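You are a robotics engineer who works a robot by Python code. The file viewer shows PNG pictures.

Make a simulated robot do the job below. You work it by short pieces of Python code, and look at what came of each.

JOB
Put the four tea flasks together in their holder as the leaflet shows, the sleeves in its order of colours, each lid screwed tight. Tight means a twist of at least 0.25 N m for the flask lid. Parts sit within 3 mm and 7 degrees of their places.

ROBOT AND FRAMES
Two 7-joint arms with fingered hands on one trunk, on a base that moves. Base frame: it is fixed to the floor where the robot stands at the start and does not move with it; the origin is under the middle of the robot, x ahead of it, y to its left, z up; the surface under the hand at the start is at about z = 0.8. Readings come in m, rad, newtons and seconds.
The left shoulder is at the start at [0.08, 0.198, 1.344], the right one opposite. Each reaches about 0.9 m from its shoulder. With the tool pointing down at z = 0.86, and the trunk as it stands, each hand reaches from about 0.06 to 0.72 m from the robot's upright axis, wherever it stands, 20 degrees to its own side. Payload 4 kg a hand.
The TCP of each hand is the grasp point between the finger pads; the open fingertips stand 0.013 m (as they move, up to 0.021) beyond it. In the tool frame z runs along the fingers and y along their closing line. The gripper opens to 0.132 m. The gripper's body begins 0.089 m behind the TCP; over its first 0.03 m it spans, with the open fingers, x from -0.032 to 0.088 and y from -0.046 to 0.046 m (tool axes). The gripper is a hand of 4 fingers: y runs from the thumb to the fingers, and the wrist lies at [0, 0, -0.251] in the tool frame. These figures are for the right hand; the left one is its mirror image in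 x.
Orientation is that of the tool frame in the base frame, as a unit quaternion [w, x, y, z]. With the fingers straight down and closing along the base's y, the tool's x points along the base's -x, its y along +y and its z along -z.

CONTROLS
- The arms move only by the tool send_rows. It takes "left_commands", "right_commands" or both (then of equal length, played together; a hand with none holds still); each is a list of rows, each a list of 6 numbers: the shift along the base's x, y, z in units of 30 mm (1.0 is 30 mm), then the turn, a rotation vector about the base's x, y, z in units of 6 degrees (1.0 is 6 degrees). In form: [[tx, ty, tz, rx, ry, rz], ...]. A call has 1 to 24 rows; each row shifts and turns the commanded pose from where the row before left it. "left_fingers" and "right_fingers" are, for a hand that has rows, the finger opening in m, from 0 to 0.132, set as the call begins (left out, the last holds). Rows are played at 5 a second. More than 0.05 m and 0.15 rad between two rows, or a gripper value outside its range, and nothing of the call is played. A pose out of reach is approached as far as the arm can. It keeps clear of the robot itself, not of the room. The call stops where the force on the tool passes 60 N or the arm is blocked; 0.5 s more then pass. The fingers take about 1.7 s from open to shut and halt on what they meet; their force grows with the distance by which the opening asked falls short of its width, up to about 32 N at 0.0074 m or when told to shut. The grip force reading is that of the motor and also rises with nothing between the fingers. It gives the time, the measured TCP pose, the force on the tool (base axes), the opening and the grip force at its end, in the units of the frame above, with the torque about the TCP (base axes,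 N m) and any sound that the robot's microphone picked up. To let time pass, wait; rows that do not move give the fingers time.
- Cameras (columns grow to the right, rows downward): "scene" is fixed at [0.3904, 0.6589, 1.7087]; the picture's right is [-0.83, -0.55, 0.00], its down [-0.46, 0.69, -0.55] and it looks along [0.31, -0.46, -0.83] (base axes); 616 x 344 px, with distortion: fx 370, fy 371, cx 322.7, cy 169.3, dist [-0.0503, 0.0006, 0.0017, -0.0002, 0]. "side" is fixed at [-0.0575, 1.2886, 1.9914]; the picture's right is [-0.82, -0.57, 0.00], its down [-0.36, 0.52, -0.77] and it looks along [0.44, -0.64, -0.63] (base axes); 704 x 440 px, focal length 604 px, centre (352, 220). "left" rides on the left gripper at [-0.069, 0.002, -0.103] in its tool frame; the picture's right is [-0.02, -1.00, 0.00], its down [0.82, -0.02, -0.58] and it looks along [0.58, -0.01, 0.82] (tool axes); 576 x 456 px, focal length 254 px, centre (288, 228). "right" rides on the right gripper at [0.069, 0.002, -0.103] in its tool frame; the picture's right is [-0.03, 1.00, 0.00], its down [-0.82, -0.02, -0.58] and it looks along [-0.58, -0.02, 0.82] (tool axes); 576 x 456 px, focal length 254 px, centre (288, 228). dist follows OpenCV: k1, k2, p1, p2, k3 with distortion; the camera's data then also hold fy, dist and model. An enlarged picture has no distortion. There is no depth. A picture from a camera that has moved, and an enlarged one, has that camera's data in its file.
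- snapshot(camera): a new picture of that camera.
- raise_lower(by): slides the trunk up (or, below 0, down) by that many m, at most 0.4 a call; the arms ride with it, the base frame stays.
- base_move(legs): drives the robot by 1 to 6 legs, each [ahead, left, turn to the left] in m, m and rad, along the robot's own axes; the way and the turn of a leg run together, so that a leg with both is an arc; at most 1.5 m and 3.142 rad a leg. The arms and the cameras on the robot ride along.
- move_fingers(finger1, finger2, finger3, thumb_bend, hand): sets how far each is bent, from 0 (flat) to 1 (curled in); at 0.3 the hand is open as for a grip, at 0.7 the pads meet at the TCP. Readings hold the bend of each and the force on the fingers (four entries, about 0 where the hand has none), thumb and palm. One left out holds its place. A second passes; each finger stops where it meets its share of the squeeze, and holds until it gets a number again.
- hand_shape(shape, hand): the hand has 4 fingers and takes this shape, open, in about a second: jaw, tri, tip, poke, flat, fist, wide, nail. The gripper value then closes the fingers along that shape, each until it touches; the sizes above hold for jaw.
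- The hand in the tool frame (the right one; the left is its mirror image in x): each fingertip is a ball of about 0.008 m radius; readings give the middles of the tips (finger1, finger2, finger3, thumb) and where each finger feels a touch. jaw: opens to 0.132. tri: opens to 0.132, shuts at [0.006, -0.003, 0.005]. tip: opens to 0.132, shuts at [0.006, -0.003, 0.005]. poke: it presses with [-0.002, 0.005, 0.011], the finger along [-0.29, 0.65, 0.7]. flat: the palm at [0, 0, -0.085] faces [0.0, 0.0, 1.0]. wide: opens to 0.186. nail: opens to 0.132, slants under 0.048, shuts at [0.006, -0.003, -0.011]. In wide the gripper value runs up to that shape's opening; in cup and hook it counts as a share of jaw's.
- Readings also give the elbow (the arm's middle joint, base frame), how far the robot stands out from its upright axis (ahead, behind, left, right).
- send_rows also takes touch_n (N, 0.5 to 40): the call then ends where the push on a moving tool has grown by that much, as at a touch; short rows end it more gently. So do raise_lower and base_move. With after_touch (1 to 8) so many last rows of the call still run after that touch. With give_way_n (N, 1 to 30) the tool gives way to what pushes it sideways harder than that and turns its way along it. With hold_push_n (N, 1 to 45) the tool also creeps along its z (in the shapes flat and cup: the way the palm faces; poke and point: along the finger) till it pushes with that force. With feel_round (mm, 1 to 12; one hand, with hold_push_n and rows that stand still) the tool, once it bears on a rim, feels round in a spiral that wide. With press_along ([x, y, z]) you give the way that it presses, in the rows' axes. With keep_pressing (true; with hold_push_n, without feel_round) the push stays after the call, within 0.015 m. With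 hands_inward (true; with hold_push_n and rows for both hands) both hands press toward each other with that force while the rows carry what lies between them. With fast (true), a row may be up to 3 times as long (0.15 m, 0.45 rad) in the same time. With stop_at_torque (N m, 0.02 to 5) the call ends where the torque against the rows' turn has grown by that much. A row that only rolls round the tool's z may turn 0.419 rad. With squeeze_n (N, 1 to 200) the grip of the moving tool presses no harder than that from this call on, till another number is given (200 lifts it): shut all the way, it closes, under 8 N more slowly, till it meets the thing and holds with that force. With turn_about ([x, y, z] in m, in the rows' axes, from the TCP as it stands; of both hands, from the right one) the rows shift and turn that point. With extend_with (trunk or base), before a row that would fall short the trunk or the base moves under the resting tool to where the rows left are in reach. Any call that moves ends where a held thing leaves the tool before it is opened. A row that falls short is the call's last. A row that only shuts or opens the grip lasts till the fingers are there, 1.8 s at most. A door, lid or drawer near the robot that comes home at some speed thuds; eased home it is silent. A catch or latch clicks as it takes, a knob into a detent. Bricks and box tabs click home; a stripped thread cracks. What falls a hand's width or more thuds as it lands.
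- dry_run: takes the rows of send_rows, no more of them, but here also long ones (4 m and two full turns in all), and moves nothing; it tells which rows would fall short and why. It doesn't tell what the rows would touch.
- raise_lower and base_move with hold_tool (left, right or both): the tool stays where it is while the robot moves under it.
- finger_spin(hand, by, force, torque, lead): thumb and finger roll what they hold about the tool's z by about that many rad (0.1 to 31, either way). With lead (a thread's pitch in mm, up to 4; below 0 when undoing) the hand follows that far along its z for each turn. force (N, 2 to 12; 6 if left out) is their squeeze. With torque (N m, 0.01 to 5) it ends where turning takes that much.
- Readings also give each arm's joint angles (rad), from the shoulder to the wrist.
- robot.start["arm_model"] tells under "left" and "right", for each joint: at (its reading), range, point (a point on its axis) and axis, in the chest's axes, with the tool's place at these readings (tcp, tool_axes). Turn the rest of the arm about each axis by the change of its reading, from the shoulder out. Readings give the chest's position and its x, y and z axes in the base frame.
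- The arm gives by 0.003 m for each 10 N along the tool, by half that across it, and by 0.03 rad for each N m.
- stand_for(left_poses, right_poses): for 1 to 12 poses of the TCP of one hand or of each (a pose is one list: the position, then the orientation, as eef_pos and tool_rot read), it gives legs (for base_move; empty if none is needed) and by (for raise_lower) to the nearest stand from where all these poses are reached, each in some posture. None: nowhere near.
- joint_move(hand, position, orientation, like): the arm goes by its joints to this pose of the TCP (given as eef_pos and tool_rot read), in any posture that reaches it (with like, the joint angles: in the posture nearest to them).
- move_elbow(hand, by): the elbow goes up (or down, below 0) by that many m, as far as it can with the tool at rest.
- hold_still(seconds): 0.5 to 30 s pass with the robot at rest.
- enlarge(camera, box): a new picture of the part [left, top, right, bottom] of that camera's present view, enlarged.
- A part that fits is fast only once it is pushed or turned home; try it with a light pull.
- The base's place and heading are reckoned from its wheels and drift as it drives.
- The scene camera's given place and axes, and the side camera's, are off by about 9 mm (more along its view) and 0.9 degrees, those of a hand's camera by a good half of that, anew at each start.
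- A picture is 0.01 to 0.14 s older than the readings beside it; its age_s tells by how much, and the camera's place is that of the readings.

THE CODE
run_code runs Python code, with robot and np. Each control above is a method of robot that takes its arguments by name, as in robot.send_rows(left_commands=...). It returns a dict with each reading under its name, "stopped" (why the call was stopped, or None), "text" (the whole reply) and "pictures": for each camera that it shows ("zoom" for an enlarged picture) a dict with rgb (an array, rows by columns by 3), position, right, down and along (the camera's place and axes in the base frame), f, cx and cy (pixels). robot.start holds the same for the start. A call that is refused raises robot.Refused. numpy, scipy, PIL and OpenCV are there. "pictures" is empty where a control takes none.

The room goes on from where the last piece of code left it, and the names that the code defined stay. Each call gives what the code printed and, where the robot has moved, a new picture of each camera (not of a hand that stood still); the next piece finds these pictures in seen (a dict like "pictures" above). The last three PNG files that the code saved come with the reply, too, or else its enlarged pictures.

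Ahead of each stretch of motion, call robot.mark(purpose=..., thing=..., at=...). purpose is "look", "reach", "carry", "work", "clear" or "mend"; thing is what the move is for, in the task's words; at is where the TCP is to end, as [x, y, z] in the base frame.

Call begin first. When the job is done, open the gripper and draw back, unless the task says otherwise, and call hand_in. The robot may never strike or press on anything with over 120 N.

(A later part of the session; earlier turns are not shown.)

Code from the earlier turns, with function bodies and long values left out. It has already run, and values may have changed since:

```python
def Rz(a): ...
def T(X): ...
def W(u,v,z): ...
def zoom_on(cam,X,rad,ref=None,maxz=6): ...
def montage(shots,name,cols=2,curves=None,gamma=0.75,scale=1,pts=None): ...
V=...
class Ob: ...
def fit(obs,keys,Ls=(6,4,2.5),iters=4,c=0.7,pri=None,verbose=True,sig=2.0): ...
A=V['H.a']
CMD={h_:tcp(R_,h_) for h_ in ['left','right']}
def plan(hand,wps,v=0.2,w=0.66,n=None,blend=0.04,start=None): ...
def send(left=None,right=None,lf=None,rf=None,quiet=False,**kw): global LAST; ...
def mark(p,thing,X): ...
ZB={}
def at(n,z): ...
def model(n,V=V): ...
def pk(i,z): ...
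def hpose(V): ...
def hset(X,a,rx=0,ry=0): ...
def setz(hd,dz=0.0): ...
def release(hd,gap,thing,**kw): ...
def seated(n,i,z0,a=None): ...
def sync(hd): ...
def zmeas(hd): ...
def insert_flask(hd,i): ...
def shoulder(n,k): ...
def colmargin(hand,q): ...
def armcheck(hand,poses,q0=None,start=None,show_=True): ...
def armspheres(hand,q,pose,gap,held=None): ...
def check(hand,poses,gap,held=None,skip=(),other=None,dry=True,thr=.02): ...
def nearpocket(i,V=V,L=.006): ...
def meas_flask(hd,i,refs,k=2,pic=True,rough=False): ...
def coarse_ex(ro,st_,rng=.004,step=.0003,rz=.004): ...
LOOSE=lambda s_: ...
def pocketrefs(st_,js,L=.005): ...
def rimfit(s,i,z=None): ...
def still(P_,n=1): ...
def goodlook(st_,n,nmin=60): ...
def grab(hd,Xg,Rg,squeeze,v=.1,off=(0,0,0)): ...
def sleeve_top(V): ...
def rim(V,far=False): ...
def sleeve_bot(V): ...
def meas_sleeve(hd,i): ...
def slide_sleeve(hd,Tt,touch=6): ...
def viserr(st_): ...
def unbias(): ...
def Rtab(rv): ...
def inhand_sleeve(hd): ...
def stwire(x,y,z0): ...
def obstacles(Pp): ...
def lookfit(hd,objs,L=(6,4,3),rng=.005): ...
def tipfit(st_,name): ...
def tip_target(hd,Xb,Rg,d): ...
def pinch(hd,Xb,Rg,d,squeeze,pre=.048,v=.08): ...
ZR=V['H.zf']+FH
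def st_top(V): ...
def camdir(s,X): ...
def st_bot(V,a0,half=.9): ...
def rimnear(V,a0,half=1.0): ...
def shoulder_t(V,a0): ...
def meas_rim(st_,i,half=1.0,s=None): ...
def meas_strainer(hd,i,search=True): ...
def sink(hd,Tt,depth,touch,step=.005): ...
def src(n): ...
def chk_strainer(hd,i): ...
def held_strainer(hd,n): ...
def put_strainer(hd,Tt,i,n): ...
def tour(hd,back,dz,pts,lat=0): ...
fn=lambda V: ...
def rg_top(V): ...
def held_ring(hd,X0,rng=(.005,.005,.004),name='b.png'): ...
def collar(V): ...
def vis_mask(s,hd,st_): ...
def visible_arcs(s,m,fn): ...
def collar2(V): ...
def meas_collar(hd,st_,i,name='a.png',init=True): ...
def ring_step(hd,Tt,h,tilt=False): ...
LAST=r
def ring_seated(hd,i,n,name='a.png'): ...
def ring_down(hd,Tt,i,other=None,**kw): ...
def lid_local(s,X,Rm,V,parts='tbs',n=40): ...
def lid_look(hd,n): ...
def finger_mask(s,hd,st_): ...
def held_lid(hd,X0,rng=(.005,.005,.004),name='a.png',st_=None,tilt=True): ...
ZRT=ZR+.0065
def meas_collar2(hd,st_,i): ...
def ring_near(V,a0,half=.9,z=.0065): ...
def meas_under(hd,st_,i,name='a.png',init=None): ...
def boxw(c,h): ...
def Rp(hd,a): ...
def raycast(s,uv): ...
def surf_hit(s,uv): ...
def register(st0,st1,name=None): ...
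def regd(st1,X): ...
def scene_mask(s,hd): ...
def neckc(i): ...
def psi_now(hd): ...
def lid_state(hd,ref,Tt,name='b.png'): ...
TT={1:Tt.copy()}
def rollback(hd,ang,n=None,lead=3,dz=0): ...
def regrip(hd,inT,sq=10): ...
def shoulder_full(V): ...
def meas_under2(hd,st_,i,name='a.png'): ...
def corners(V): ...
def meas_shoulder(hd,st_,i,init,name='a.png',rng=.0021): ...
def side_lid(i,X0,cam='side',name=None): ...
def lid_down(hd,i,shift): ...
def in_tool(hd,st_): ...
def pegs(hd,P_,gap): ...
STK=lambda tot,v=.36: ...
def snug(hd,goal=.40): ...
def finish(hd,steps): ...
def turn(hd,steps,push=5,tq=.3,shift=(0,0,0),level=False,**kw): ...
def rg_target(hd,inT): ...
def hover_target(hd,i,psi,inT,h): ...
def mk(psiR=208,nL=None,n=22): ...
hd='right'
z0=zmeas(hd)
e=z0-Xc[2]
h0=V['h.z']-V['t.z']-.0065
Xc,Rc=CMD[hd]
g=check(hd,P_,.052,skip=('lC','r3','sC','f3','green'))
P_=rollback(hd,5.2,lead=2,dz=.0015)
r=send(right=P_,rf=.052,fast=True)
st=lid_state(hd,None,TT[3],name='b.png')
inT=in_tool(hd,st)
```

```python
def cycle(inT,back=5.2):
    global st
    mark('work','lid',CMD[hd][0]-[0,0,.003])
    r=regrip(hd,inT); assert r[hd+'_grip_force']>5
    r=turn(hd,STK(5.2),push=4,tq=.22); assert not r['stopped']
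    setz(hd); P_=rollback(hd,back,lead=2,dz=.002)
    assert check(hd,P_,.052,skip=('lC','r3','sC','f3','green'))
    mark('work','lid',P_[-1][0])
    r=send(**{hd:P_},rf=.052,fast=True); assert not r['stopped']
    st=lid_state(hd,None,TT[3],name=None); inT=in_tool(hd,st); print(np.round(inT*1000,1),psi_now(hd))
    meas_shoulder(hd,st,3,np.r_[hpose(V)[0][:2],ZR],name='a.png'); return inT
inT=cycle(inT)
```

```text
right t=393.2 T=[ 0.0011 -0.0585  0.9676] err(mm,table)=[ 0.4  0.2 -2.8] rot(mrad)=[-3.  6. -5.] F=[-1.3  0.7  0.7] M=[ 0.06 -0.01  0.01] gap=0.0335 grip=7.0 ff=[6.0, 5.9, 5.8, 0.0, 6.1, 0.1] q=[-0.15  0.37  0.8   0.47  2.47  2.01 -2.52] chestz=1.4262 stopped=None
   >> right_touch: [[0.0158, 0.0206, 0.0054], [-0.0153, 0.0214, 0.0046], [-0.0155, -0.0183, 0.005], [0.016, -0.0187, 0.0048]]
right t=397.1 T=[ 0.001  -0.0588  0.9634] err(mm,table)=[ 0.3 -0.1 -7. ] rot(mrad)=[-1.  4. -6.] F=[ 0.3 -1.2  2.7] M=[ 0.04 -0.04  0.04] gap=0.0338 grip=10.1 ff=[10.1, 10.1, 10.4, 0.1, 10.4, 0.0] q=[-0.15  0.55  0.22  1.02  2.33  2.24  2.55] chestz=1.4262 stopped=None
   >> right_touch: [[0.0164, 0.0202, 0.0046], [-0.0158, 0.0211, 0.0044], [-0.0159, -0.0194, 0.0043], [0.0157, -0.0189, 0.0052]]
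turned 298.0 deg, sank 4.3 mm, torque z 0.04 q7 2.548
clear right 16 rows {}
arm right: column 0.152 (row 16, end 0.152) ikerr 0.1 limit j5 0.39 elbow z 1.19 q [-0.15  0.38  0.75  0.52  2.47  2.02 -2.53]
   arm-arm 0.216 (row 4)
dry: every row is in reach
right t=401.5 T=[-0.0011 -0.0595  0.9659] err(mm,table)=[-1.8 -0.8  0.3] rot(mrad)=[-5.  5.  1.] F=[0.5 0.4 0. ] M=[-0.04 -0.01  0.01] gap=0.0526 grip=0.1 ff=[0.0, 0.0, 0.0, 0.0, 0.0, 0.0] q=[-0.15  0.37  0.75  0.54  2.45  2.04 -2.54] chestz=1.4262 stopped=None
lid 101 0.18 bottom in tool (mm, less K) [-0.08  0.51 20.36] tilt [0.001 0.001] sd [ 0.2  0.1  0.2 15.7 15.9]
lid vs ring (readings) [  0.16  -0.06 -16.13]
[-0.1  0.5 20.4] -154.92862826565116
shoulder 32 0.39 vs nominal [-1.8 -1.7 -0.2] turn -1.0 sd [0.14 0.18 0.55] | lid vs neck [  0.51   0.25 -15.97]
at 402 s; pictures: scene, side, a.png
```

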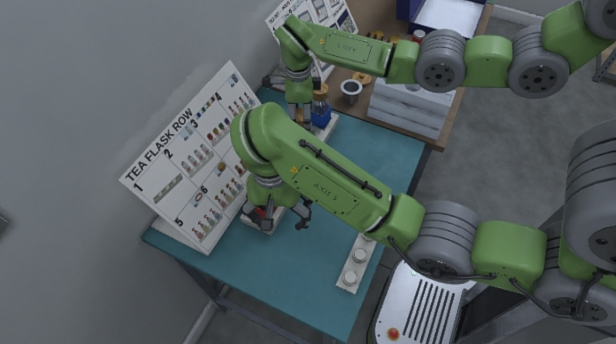

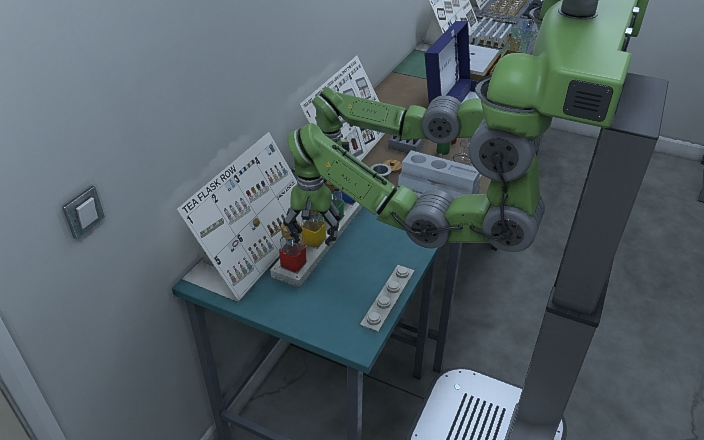

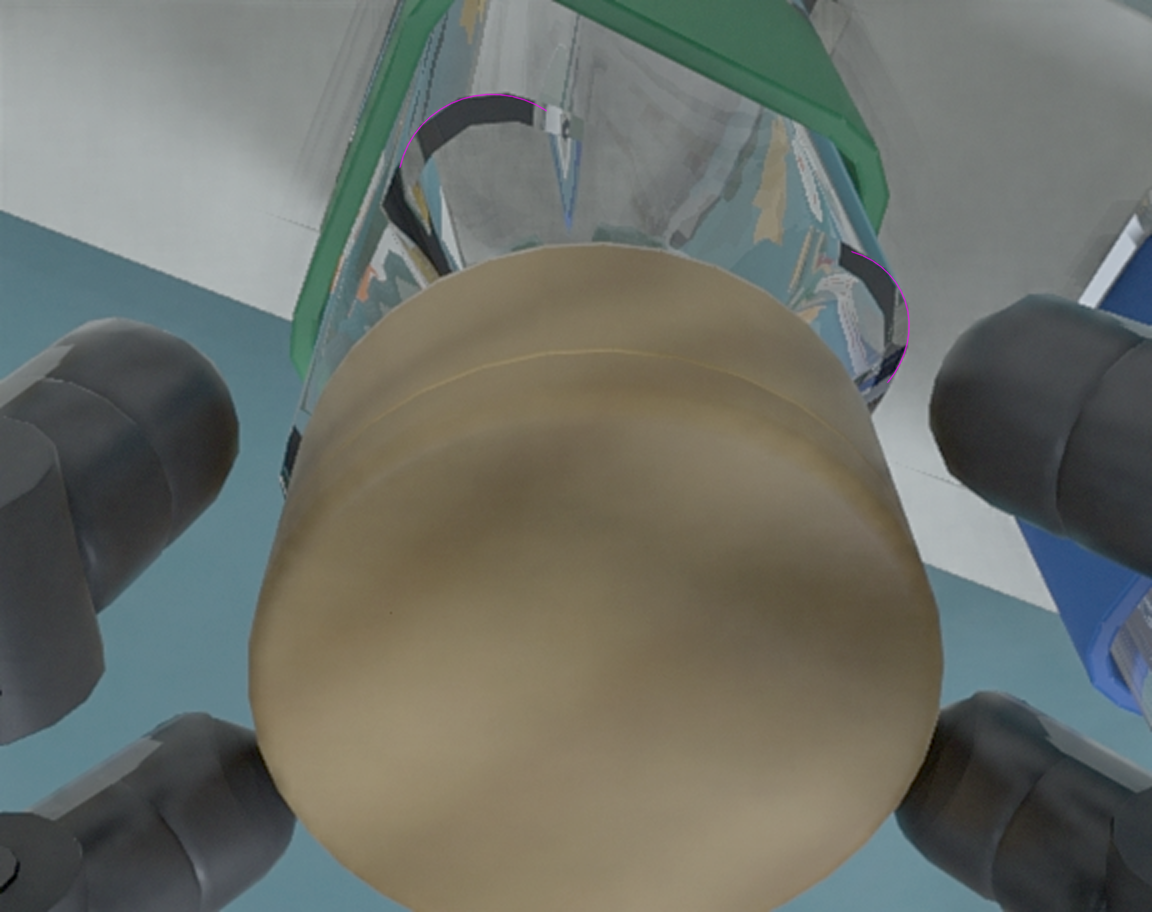

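```python
inT=cycle(inT,back=4.5)
```

```text
right t=403.4 T=[-0.0003 -0.0581  0.9645] err(mm,table)=[-1.8  0.3 -0.7] rot(mrad)=[-5.  5. -5.] F=[ 0.5  0.4 -0.6] M=[-0.02 -0.05  0.06] gap=0.0348 grip=8.3 ff=[5.9, 6.2, 6.0, 0.1, 6.2, 0.0] q=[-0.15  0.38  0.74  0.54  2.46  2.03 -2.53] chestz=1.4262 stopped=None
   >> right_touch: [[0.0152, 0.0212, 0.0046], [-0.0158, 0.0214, 0.0049], [-0.0147, -0.0196, 0.0047], [0.0158, -0.0181, 0.0055]]
right t=407.2 T=[ 0.0005 -0.0593  0.9617] err(mm,table)=[-1.  -0.9 -3.5] rot(mrad)=[ 1.  6. -6.] F=[-0.5 -1.1  3.1] M=[-0.04 -0.01  0.05] gap=0.0353 grip=10.0 ff=[9.0, 9.5, 9.5, 0.0, 8.8, 0.0] q=[-0.14  0.56  0.19  1.03  2.34  2.24  2.55] chestz=1.4262 stopped=None
   >> right_touch: [[0.0162, 0.0212, 0.0042], [-0.0157, 0.0198, 0.0051], [-0.0161, -0.0196, 0.0052], [0.0164, -0.0195, 0.0051]]
turned 298.0 deg, sank 3.3 mm, torque z 0.05 q7 2.548
clear right 15 rows {}
arm right: column 0.157 (row 15, end 0.157) ikerr 0.1 limit j5 0.42 elbow z 1.19 q [-0.15  0.41  0.62  0.64  2.44  2.07 -1.85]
   arm-arm 0.216 (row 4)
dry: every row is in reach
right t=411.5 T=[ 0.0006 -0.059   0.9634] err(mm,table)=[-1.  -0.6 -0.2] rot(mrad)=[1. 4. 3.] F=[ 0.2 -0.2  0.2] M=[ 0.01 -0.01 -0.03] gap=0.0526 grip=0.0 ff=[0.0, 0.0, 0.0, 0.1, 0.0, 0.0] q=[-0.14  0.4   0.63  0.66  2.44  2.08 -1.87] chestz=1.4262 stopped=None
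lid 101 0.27 bottom in tool (mm, less K) [-0.62  0.27 20.03] tilt [-0.003 -0.009] sd [ 0.2  0.1  0.2 16.1 15.9]
lid vs ring (readings) [  0.64   1.1  -19.55]
[-0.6  0.3 20. ] 165.04627650128077
shoulder 31 0.67 vs nominal [-1.1 -0.3 -0.3] turn -1.4 sd [0.18 0.14 0.57] | lid vs neck [  0.3    0.06 -19.31]
at 412 s; pictures: scene, right, side, a.png
```

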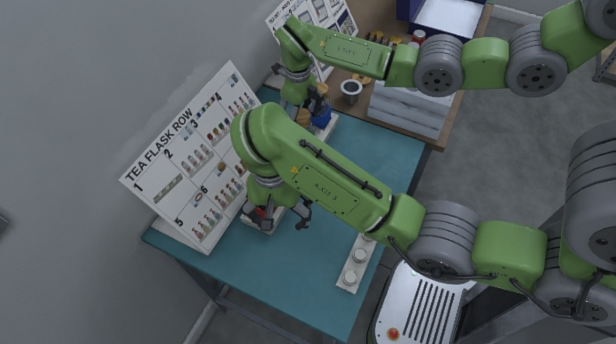

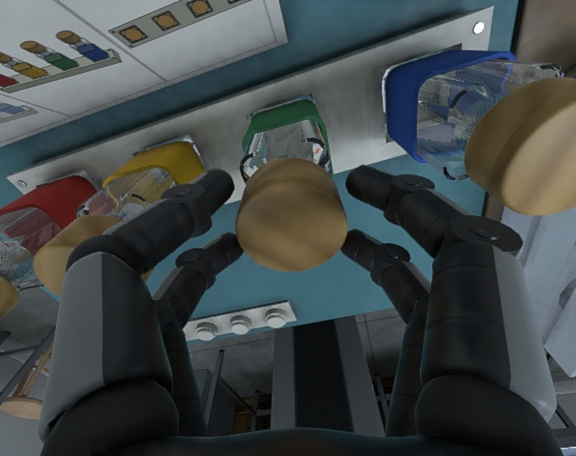

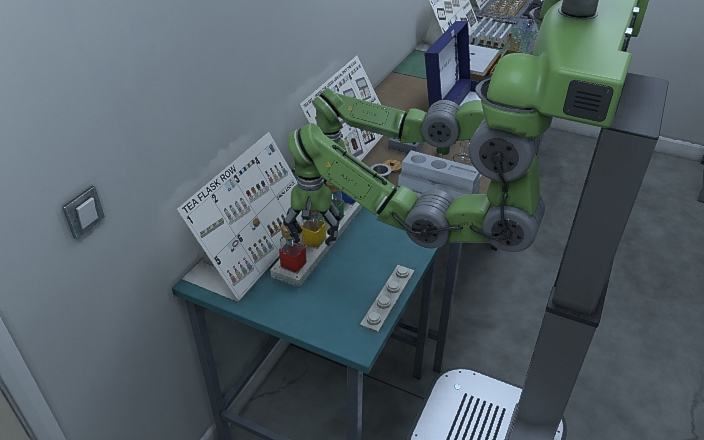

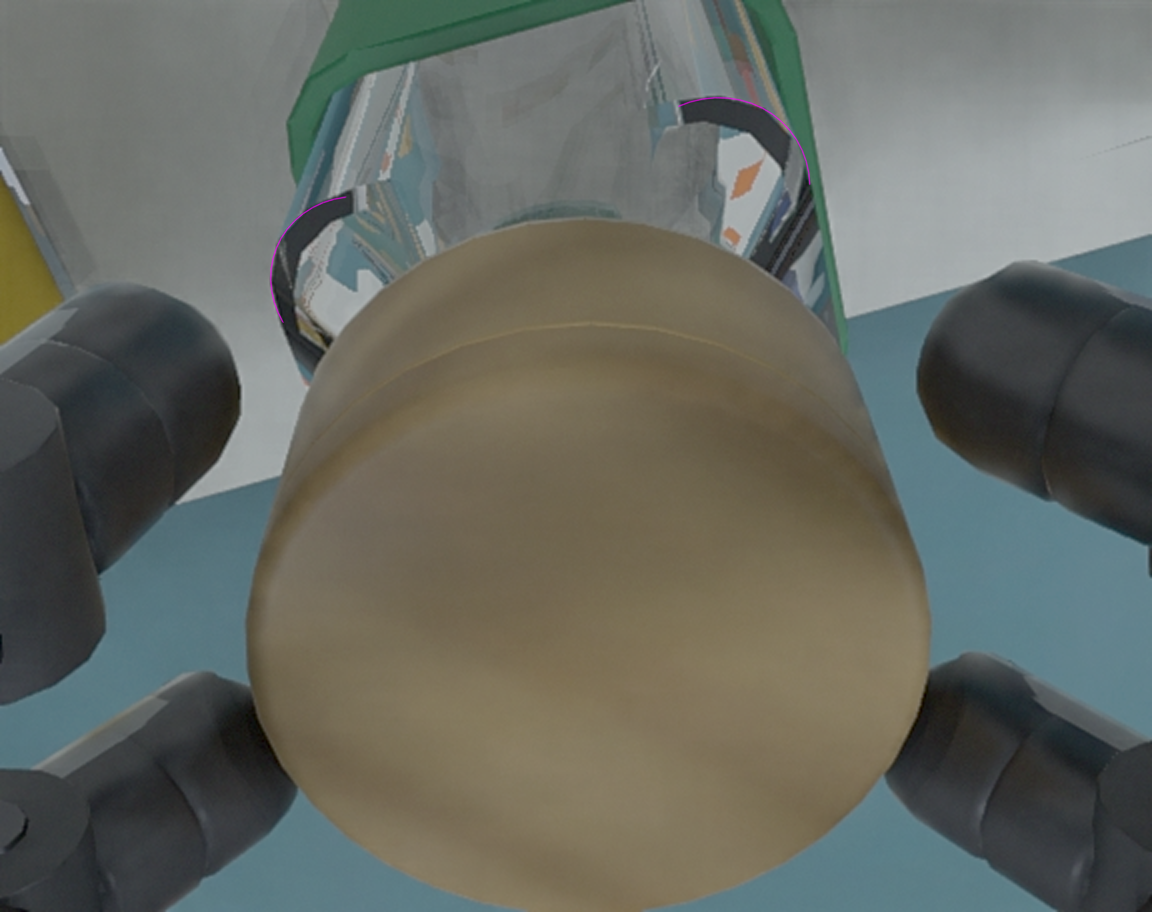

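```python
mark('work','lid',CMD[hd][0]-[0,0,.002])
r=regrip(hd,inT); assert r['right_grip_force']>5
r=finish(hd,[.08,.18]+[.26]*10+[.18]*9)
print(psi_now(hd))
st=lid_state(hd,None,TT[3],name=None); meas_shoulder(hd,st,3,np.r_[hpose(V)[0][:2],ZR],name='a.png')
```

```text
right t=413.5 T=[ 0.0009 -0.0593  0.963 ] err(mm,table)=[-1.1 -0.9 -0.5] rot(mrad)=[ 0.  2. -3.] F=[-0.6  0.4 -0.2] M=[-0.02  0.02  0.03] gap=0.037 grip=9.9 ff=[7.6, 7.4, 7.7, 0.0, 7.4, 0.0] q=[-0.14  0.4   0.63  0.66  2.44  2.08 -1.86] chestz=1.4262 stopped=None
   >> right_touch: [[0.0153, 0.0211, 0.0035], [-0.0141, 0.021, 0.0049], [-0.0147, -0.0203, 0.0037], [0.015, -0.021, 0.005]]
right t=417.6 T=[ 0.0021 -0.0603  0.9605] err(mm,table)=[ 0.1 -1.9 -3. ] rot(mrad)=[  0.   0. 848.] F=[-1.   0.2  0.5] M=[0.06 0.03 0.01] gap=0.0362 grip=10.5 ff=[11.3, 10.1, 11.3, 0.1, 9.3, 0.0] q=[-0.14  0.54  0.24  0.99  2.36  2.21  1.69] chestz=1.4262 stopped=stopped in row 18 (right hand): the torque grew by the amount asked; the commanded pose is now the measured one
   >> right_touch: [[0.0154, 0.0215, 0.0041], [-0.0153, 0.0201, 0.0035], [-0.0145, -0.0199, 0.0041], [0.0152, -0.0213, 0.0049]] | stopped in row 18 (right hand): the torque grew by the amount asked; the commanded pose is now the measured one
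turned 207.9 deg, sank 2.2 mm, torque z 0.01 q7 1.688
right t=419.1 T=[ 0.0019 -0.06    0.9604] err(mm,table)=[ 0.2 -0.6 -0.2] rot(mrad)=[ -1.  -2. 326.] F=[-0.9 -0.5  0.9] M=[ 0.01 -0.    0.28] gap=0.0362 grip=9.5 ff=[14.4, 8.4, 14.4, 0.0, 8.8, 0.1] q=[-0.14  0.54  0.23  1.    2.36  2.21  1.78] chestz=1.4262 stopped=stopped in row 5 (right hand): the torque grew by the amount asked; the commanded pose is now the measured one
   >> right_touch: [[0.0153, 0.0216, 0.0042], [-0.0152, 0.02, 0.0044], [-0.015, -0.0201, 0.0044], [0.0155, -0.021, 0.0052]] | stopped in row 5 (right hand): the torque grew by the amount asked; the commanded pose is now the measured one
turned 5.3 deg, sank 0.0 mm, torque z 0.28 q7 1.782
-48.52299128078325
lid 92 0.16 bottom in tool (mm, less K) [-1.01  0.09 18.7 ] tilt [0.004 0.004] sd [ 0.2  0.2  0.2 16.6 16.8]
lid vs ring (readings) [  2.7   -0.43 -20.34]
shoulder 14 0.38 vs nominal [ 2.2 -1.5  0. ] turn 0.0 sd [0.62 0.81 0.8 ] | lid vs neck [ -0.94  -0.25 -20.43]
at 419 s; pictures: scene, right, side, a.png
```

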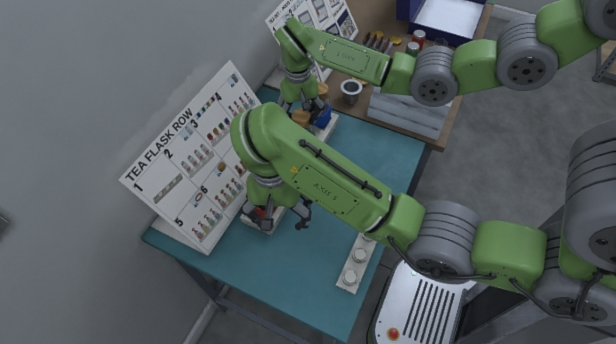

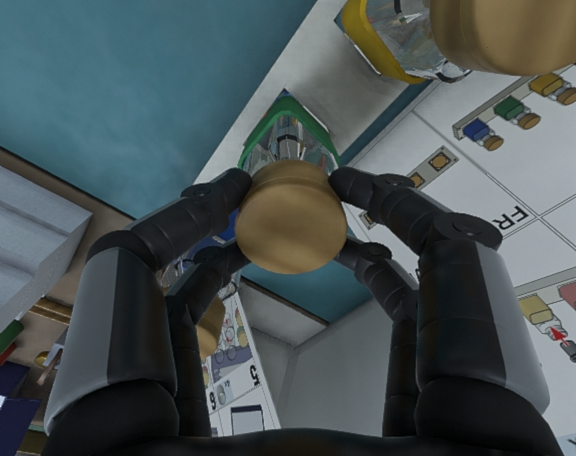

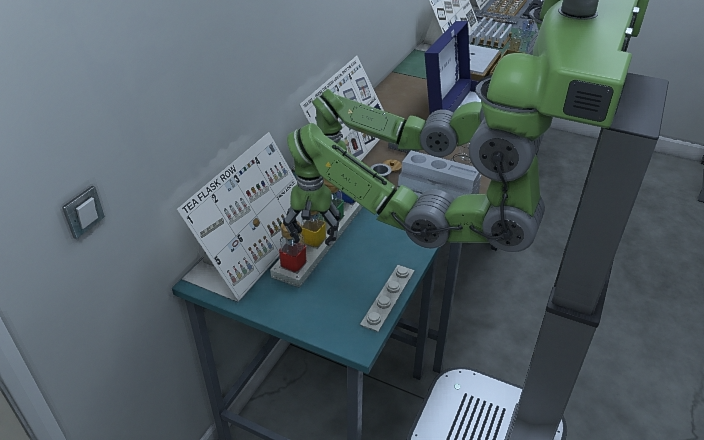

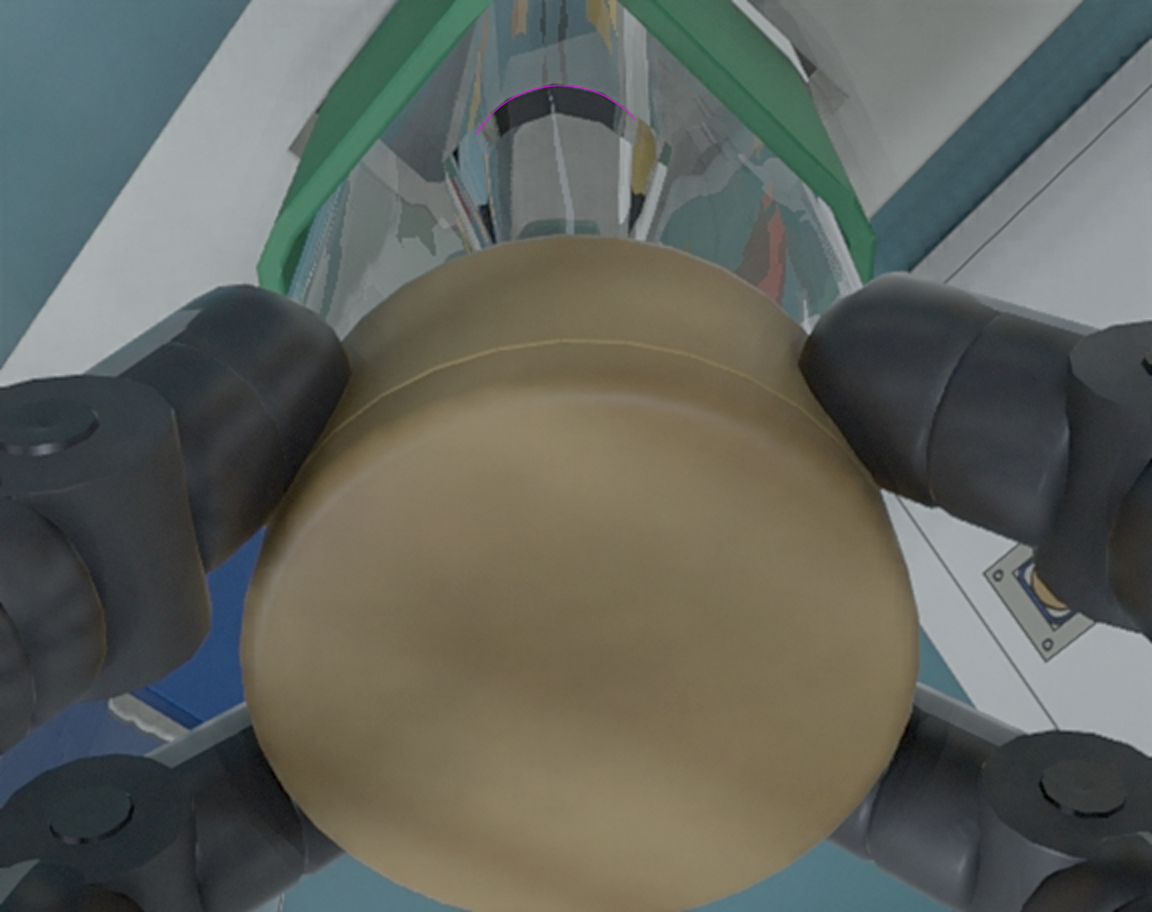

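```python
seated('lC',3,ZRT-.021)
XR,RR=CMD['right']
for (u,v,z,ps) in [(-.14,-.10,1.05,0),(-.14,-.14,1.05,15),(-.13,-.18,1.05,25),(-.16,-.06,1.05,0),(-.16,-.12,1.03,10)]:
    P_=plan('right',[(XR+[0,0,.065],RR),(W(u,v,z),Rp('right',ps))],v=.17,blend=.03); print((u,v,z,ps),len(P_),end=' '); print(check('right',P_,.06,dry=False))
```

```text
(-0.14, -0.1, 1.05, 0) 10 clear right 10 rows {'f3': (0.0101, 1), 'sC': (0.0121, 1), 'r3': (0.0121, 1), 'lC': (0.0062, 1)}
arm right: column 0.037 (row 10, end 0.037) ikerr 0.2 limit j6 0.07 elbow z 1.19 q [-0.1  -0.32  1.25  1.11  1.91  2.79  0.44]
   arm-arm 0.207 (row 3)
True
(-0.14, -0.14, 1.05, 15) 12 clear right 12 rows {'f3': (0.0101, 1), 'sC': (0.0121, 1), 'r3': (0.0121, 1), 'lC': (0.0062, 1)}
arm right: column 0.032 (row 12, end 0.032) ikerr 0.2 limit j6 0.12 elbow z 1.19 q [ 0.01 -0.35  1.3   1.07  1.96  2.73  0.13]
   arm-arm 0.208 (row 2)
True
(-0.13, -0.18, 1.05, 25) 14 clear right 14 rows {'f3': (0.0101, 1), 'sC': (0.0121, 1), 'r3': (0.0121, 1), 'lC': (0.0062, 1)}
arm right: column 0.039 (row 14, end 0.039) ikerr 0.2 limit j6 0.16 elbow z 1.19 q [ 0.11 -0.31  1.31  1.01  2.01  2.68 -0.1 ]
   arm-arm 0.209 (row 2)
True
(-0.16, -0.06, 1.05, 0) 10 clear right 10 rows {'f3': (0.0101, 1), 'sC': (0.0121, 1), 'r3': (0.0121, 1), 'lC': (0.0062, 1)}
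arm right: column 0.037 (row 10, end 0.037) ikerr 0.2 limit j6 0.05 elbow z 1.19 q [-0.21 -0.38  1.27  1.16  1.89  2.82  0.53]
   arm-arm 0.202 (row 3)
True
(-0.16, -0.12, 1.03, 10) 12 clear right 12 rows {'f3': (0.0101, 1), 'sC': (0.0121, 1), 'r3': (0.0121, 1), 'lC': (0.0062, 1)}
arm right: column 0.024 (row 12, end 0.024) ikerr 0.2 limit j6 0.13 elbow z 1.18 q [-0.05 -0.41  1.21  1.21  1.98  2.72  0.28]
   arm-arm 0.208 (row 3)
True
at 419 s; pictures: none, as the robot has not moved
```

```python
release('right',.06,'lid')
sync('right'); XR,RR=CMD['right']
P_=plan('right',[(XR+[0,0,.065],RR),(W(-.14,-.15,1.05),Rp('right',15))],v=.17,blend=.03)
assert check('right',P_,.06)
mark('clear','lid',P_[-1][0]); r=send(right=P_)
sh=[]
for c in ['scene','side']:
    sh.append(zoom_on(c,W(0,0,.89),.22))
montage(sh,'a.png',cols=2,gamma=.7,scale=1.4)
```

```text
clear right 12 rows {'f3': (0.0098, 1), 'sC': (0.0118, 1), 'r3': (0.0118, 1), 'lC': (0.006, 1)}
arm right: column 0.031 (row 12, end 0.031) ikerr 0.2 limit j6 0.13 elbow z 1.19 q [ 0.03 -0.36  1.31  1.07  1.97  2.72  0.11]
   arm-arm 0.208 (row 2)
dry: every row is in reach
right t=423.3 T=[-0.1389 -0.1506  1.0495] err(mm,table)=[ 1.1 -0.6 -0.5] rot(mrad)=[ 4. -2.  2.] F=[0.3 0.2 0.5] M=[-0.01  0.01  0.01] gap=0.0603 grip=0.0 ff=[0.0, 0.0, 0.0, 0.1, 0.0, 0.1] q=[ 0.04 -0.35  1.3   1.08  1.96  2.74  0.1 ] chestz=1.4253 stopped=None
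at 423 s; pictures: scene, right, side, a.png
```

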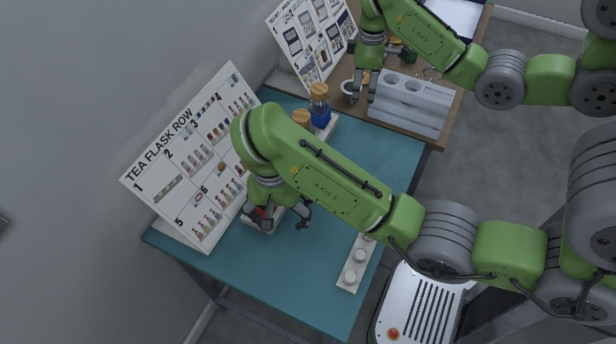

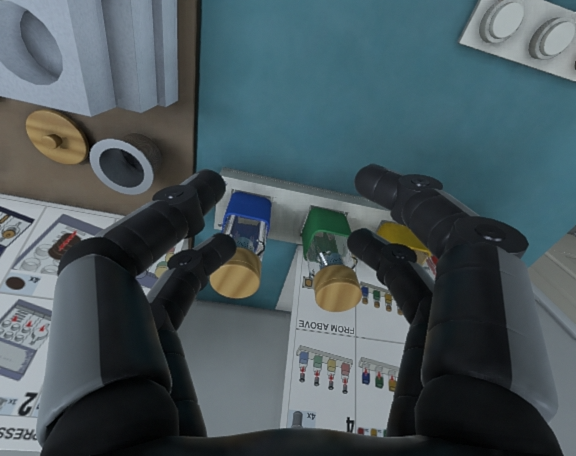

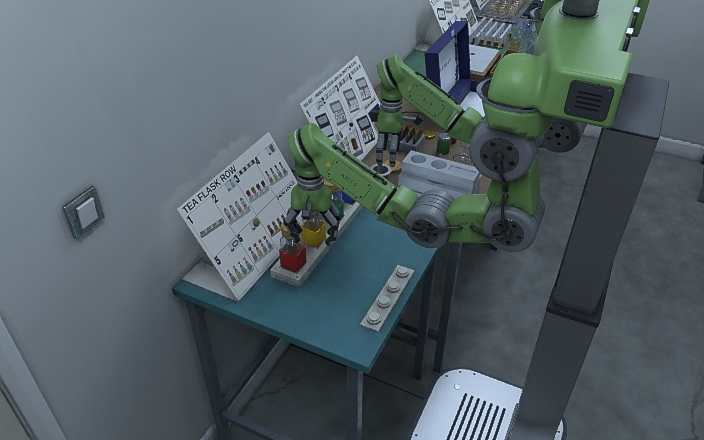

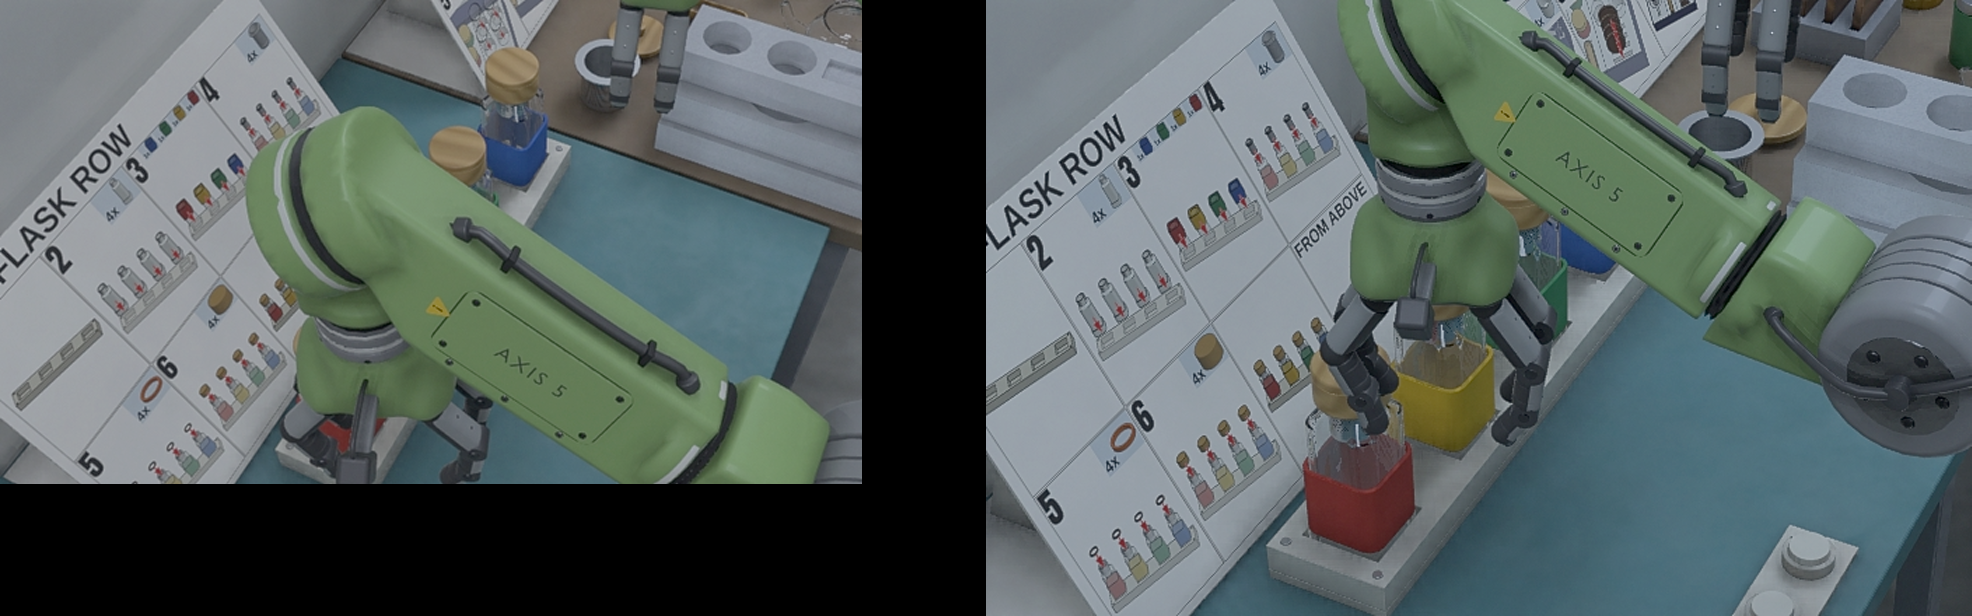

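```python
mark('clear','tea flasks',np.array(LAST['right_eef_pos'])-.18*np.array([np.cos(.153),np.sin(.153),0]))
r=robot.base_move(legs=[[-.18,0,0]]); LAST=r; print(r['stopped'],r['robot x, y, heading'],T(r['left_eef_pos']),T(r['right_eef_pos']))
sh=[]
for c in ['scene','side']:
    sh.append(zoom_on(c,W(0,0,.89),.2))
montage(sh,'a.png',cols=2,gamma=.7,scale=1.4)
```

```text
None [0.0096, 0.1237, 0.157] [-0.2932  0.2581  1.0509] [-0.3117 -0.1511  1.0478]
at 425 s; pictures: scene, right, left, side, a.png
```

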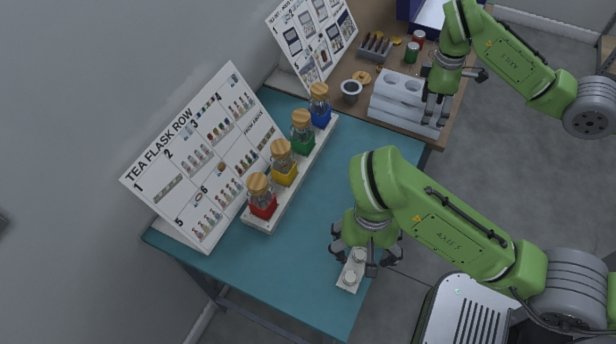

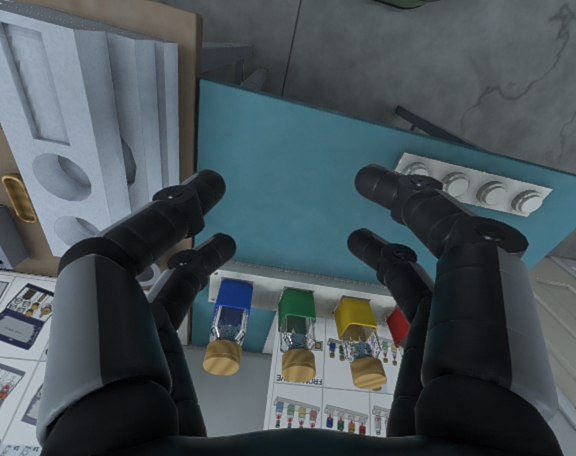

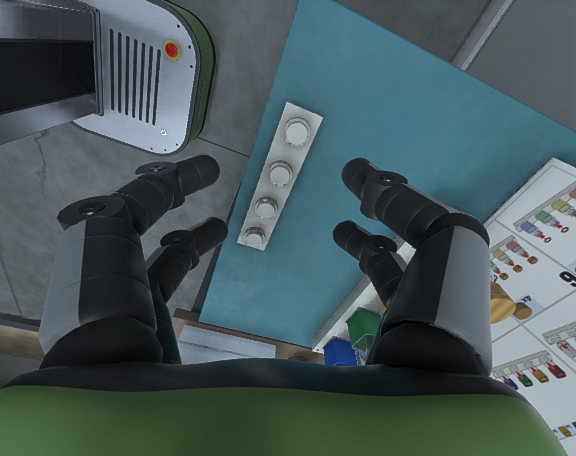

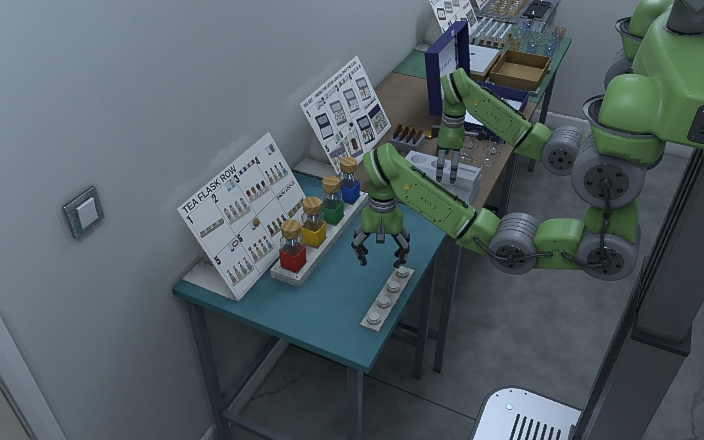

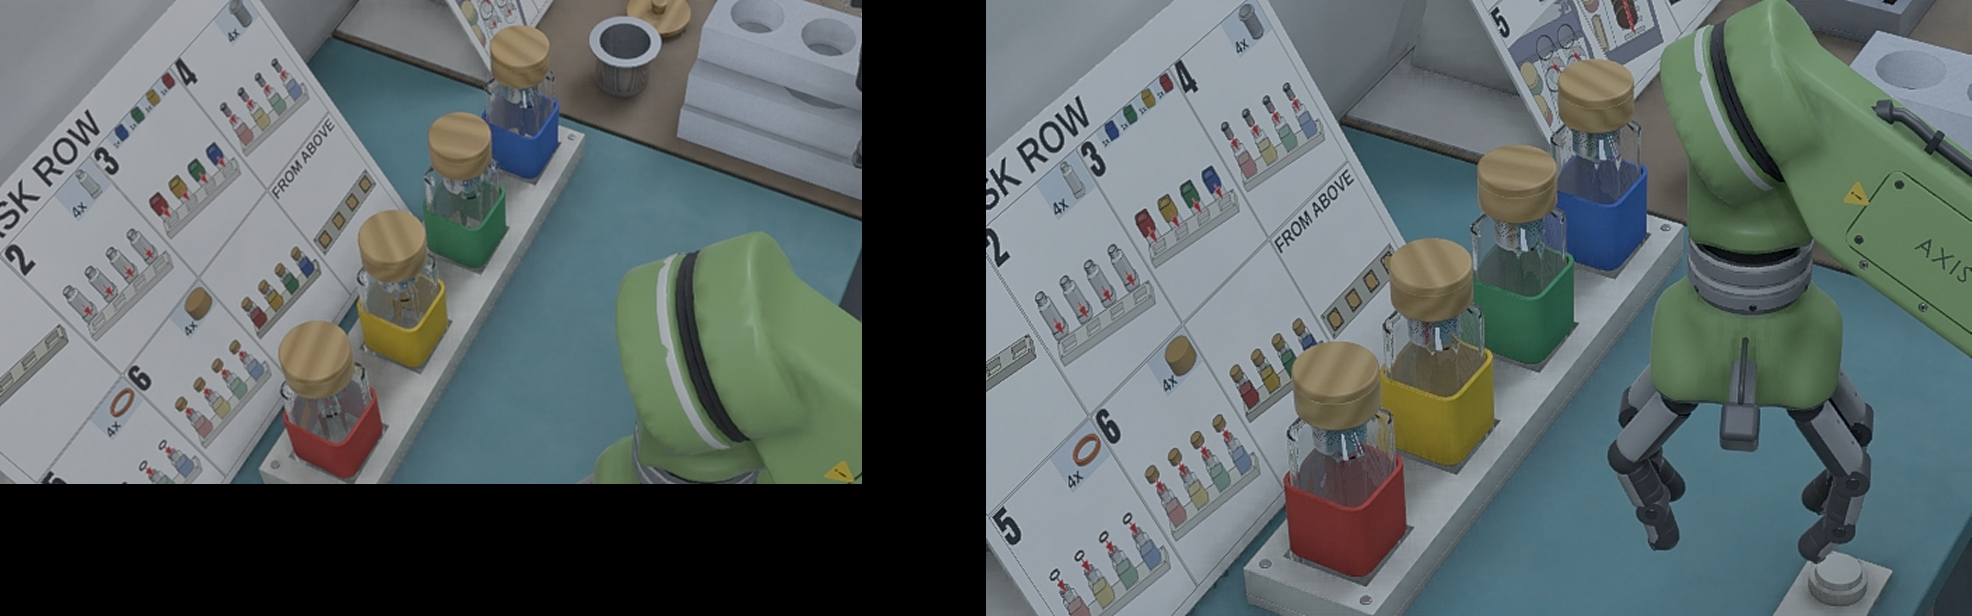

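```python
ims=[];cv=[]
for i,(ln,sn) in enumerate([('lA','red'),('lB','yellow'),('lC','green'),('lD','blue')],1):
    ss=[zoom_on(c,pk(i,.905),.078) for c in ['side','scene']]
    hset(pk(i,ZRT-.021),A)
    obs=[Ob(s,lambda V,s=s:lid_local(s,*hpose(V),V,'tb')) for s in ss]
    fit(obs,['h.x','h.y','h.z'],Ls=(8,5,3),verbose=False)
    rs=np.concatenate([o.res() for o in obs])
    print(i,sn,'lid vs place (mm)',np.round(Rz(-A)@(hpose(V)[0]-pk(i,ZRT-.021))*1000,1),'n',len(rs),'med',np.median(np.abs(rs)).round(2))
    ims.append(ss[0]); cv.append(obs[0].fn(V)+model(sn))
montage(ims,'a.png',cols=2,curves=cv,gamma=.7,scale=1.3)
```

```text
1 red lid vs place (mm) [ 0.1 -0.   0.9] n 242 med 0.14
2 yellow lid vs place (mm) [ 0.3 -0.3  0.6] n 242 med 0.17
3 green lid vs place (mm) [ 0.1 -0.   0.9] n 242 med 0.19
4 blue lid vs place (mm) [ 0.3 -0.2  0.6] n 242 med 0.19
at 425 s; pictures: a.png
```

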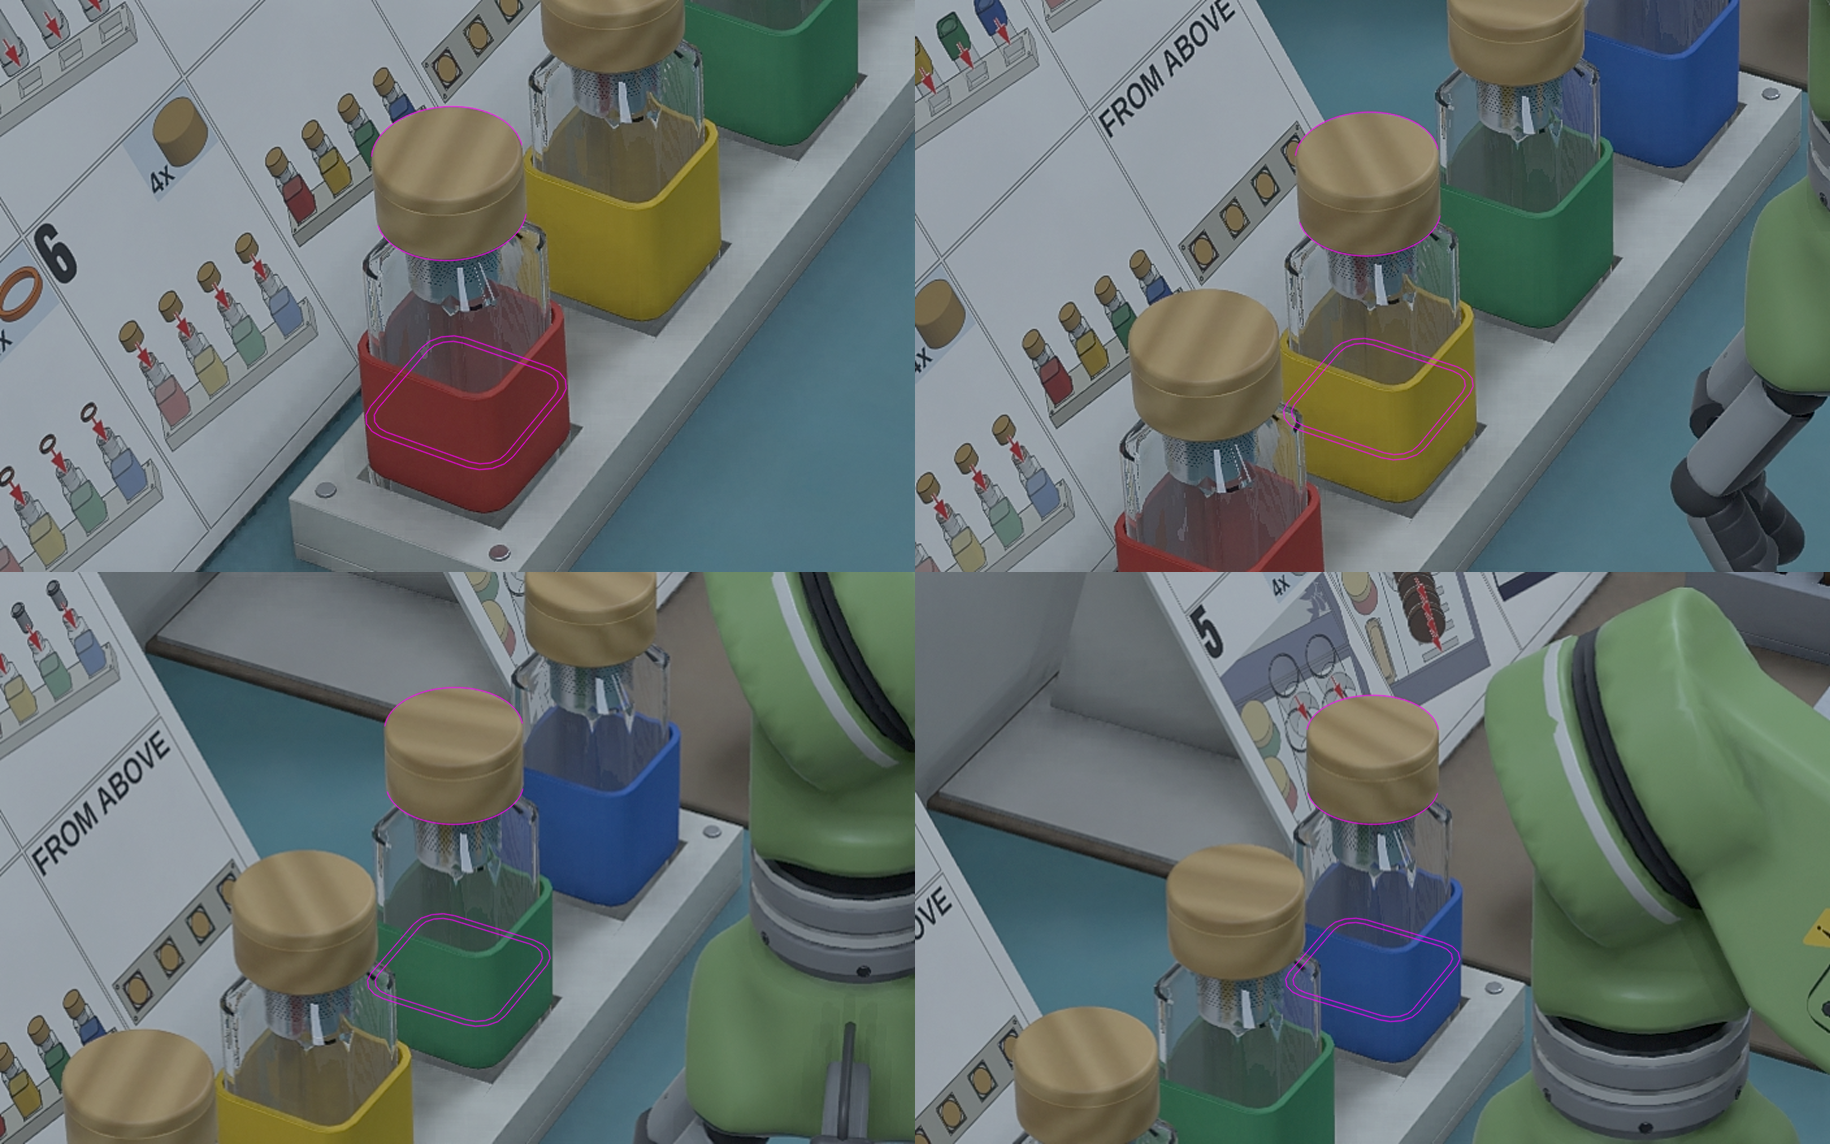

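```python
cv=[];ims=[]
for i,sn in enumerate(['red','yellow','green','blue'],1):
    ss=[zoom_on(c,pk(i,.87),.06) for c in ['side','scene']]
    C=model(sn)[0]-at(sn,V['zt']); V['h.x'],V['h.y'],V['h.z']=pk(i,ZB[sn])
    def fn(V,C=C): return [C+[V['h.x'],V['h.y'],V['h.z']]]
    cv.append(fn(V)); ims.append(ss[0])
    obs=[Ob(s,fn) for s in ss]; fit(obs,['h.x','h.y','h.z'],Ls=(4,3),verbose=False)
    print(sn,np.round(Rz(-A)@(np.array([V['h.x'],V['h.y'],V['h.z']])-pk(i,ZB[sn]))*1000,1))
montage(ims,'a.png',cols=2,curves=cv,gamma=.7,scale=1.2)
```

```text
red [ 0.3  0.  -0.2]
yellow [-0.2 -0.  -0.3]
green [ 0.2 -0.7 -0.9]
blue [ 0.5 -1.5 -1.4]
at 425 s; pictures: a.png
```

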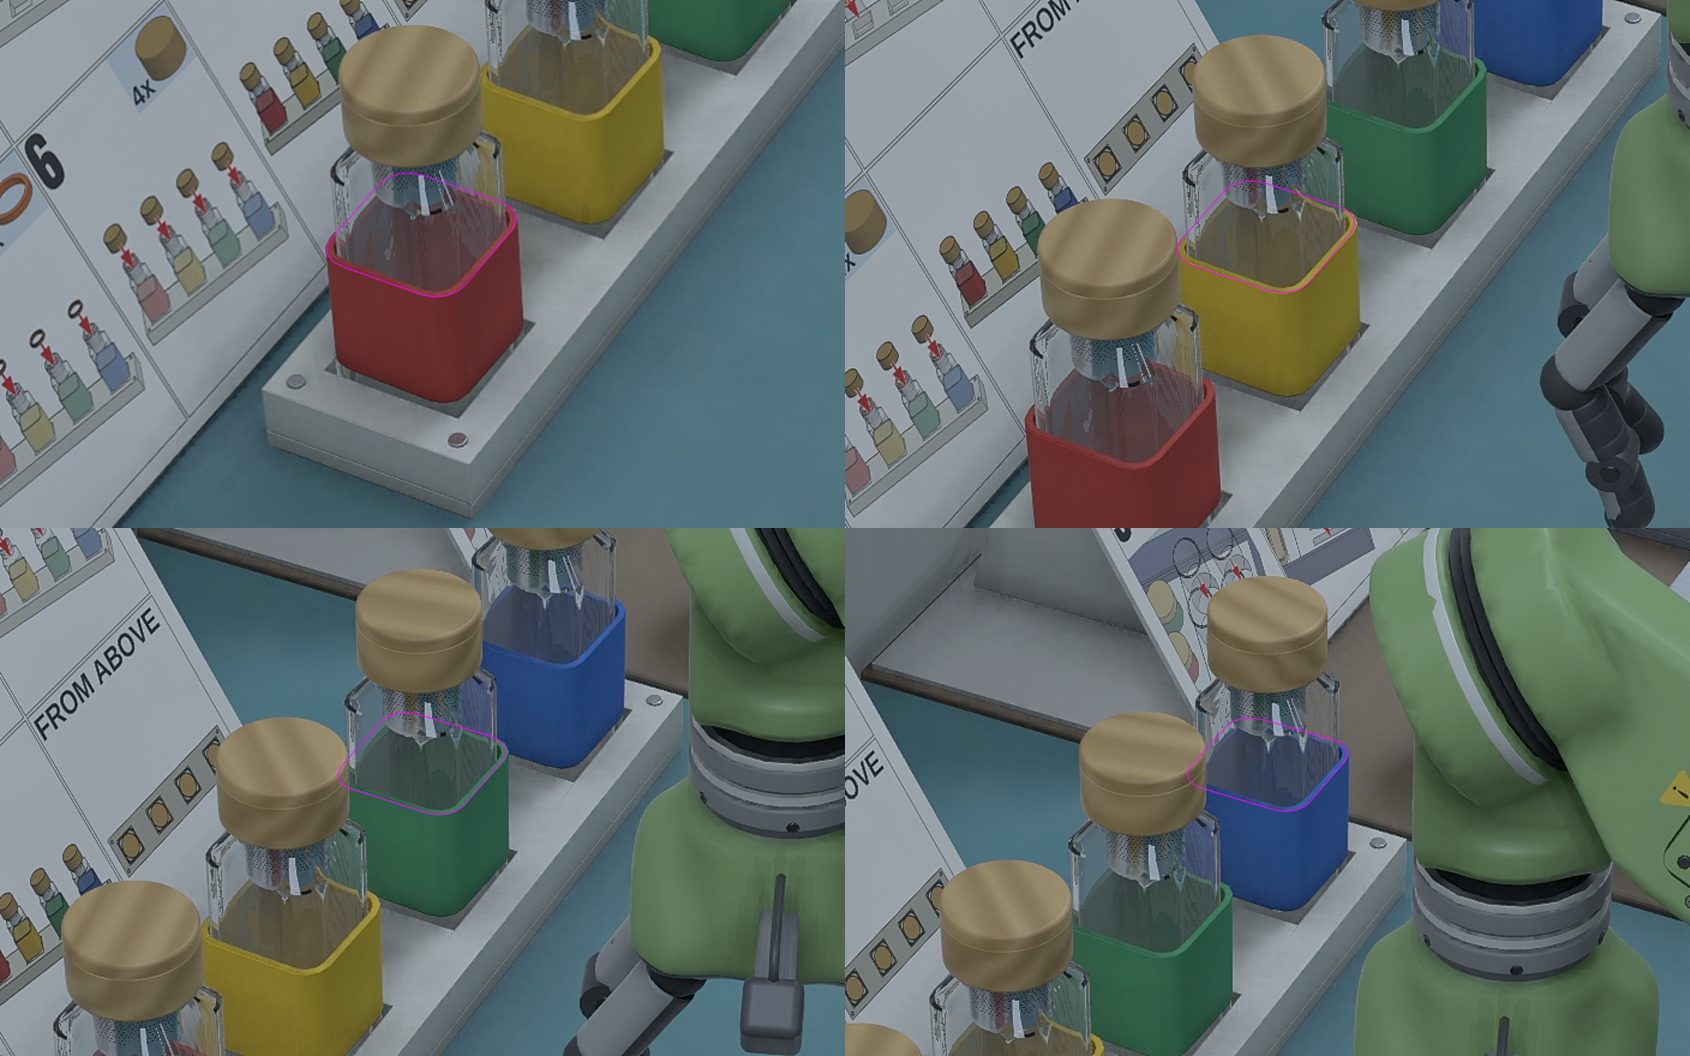

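Request:
hand_in()

```text
Handed in.
```

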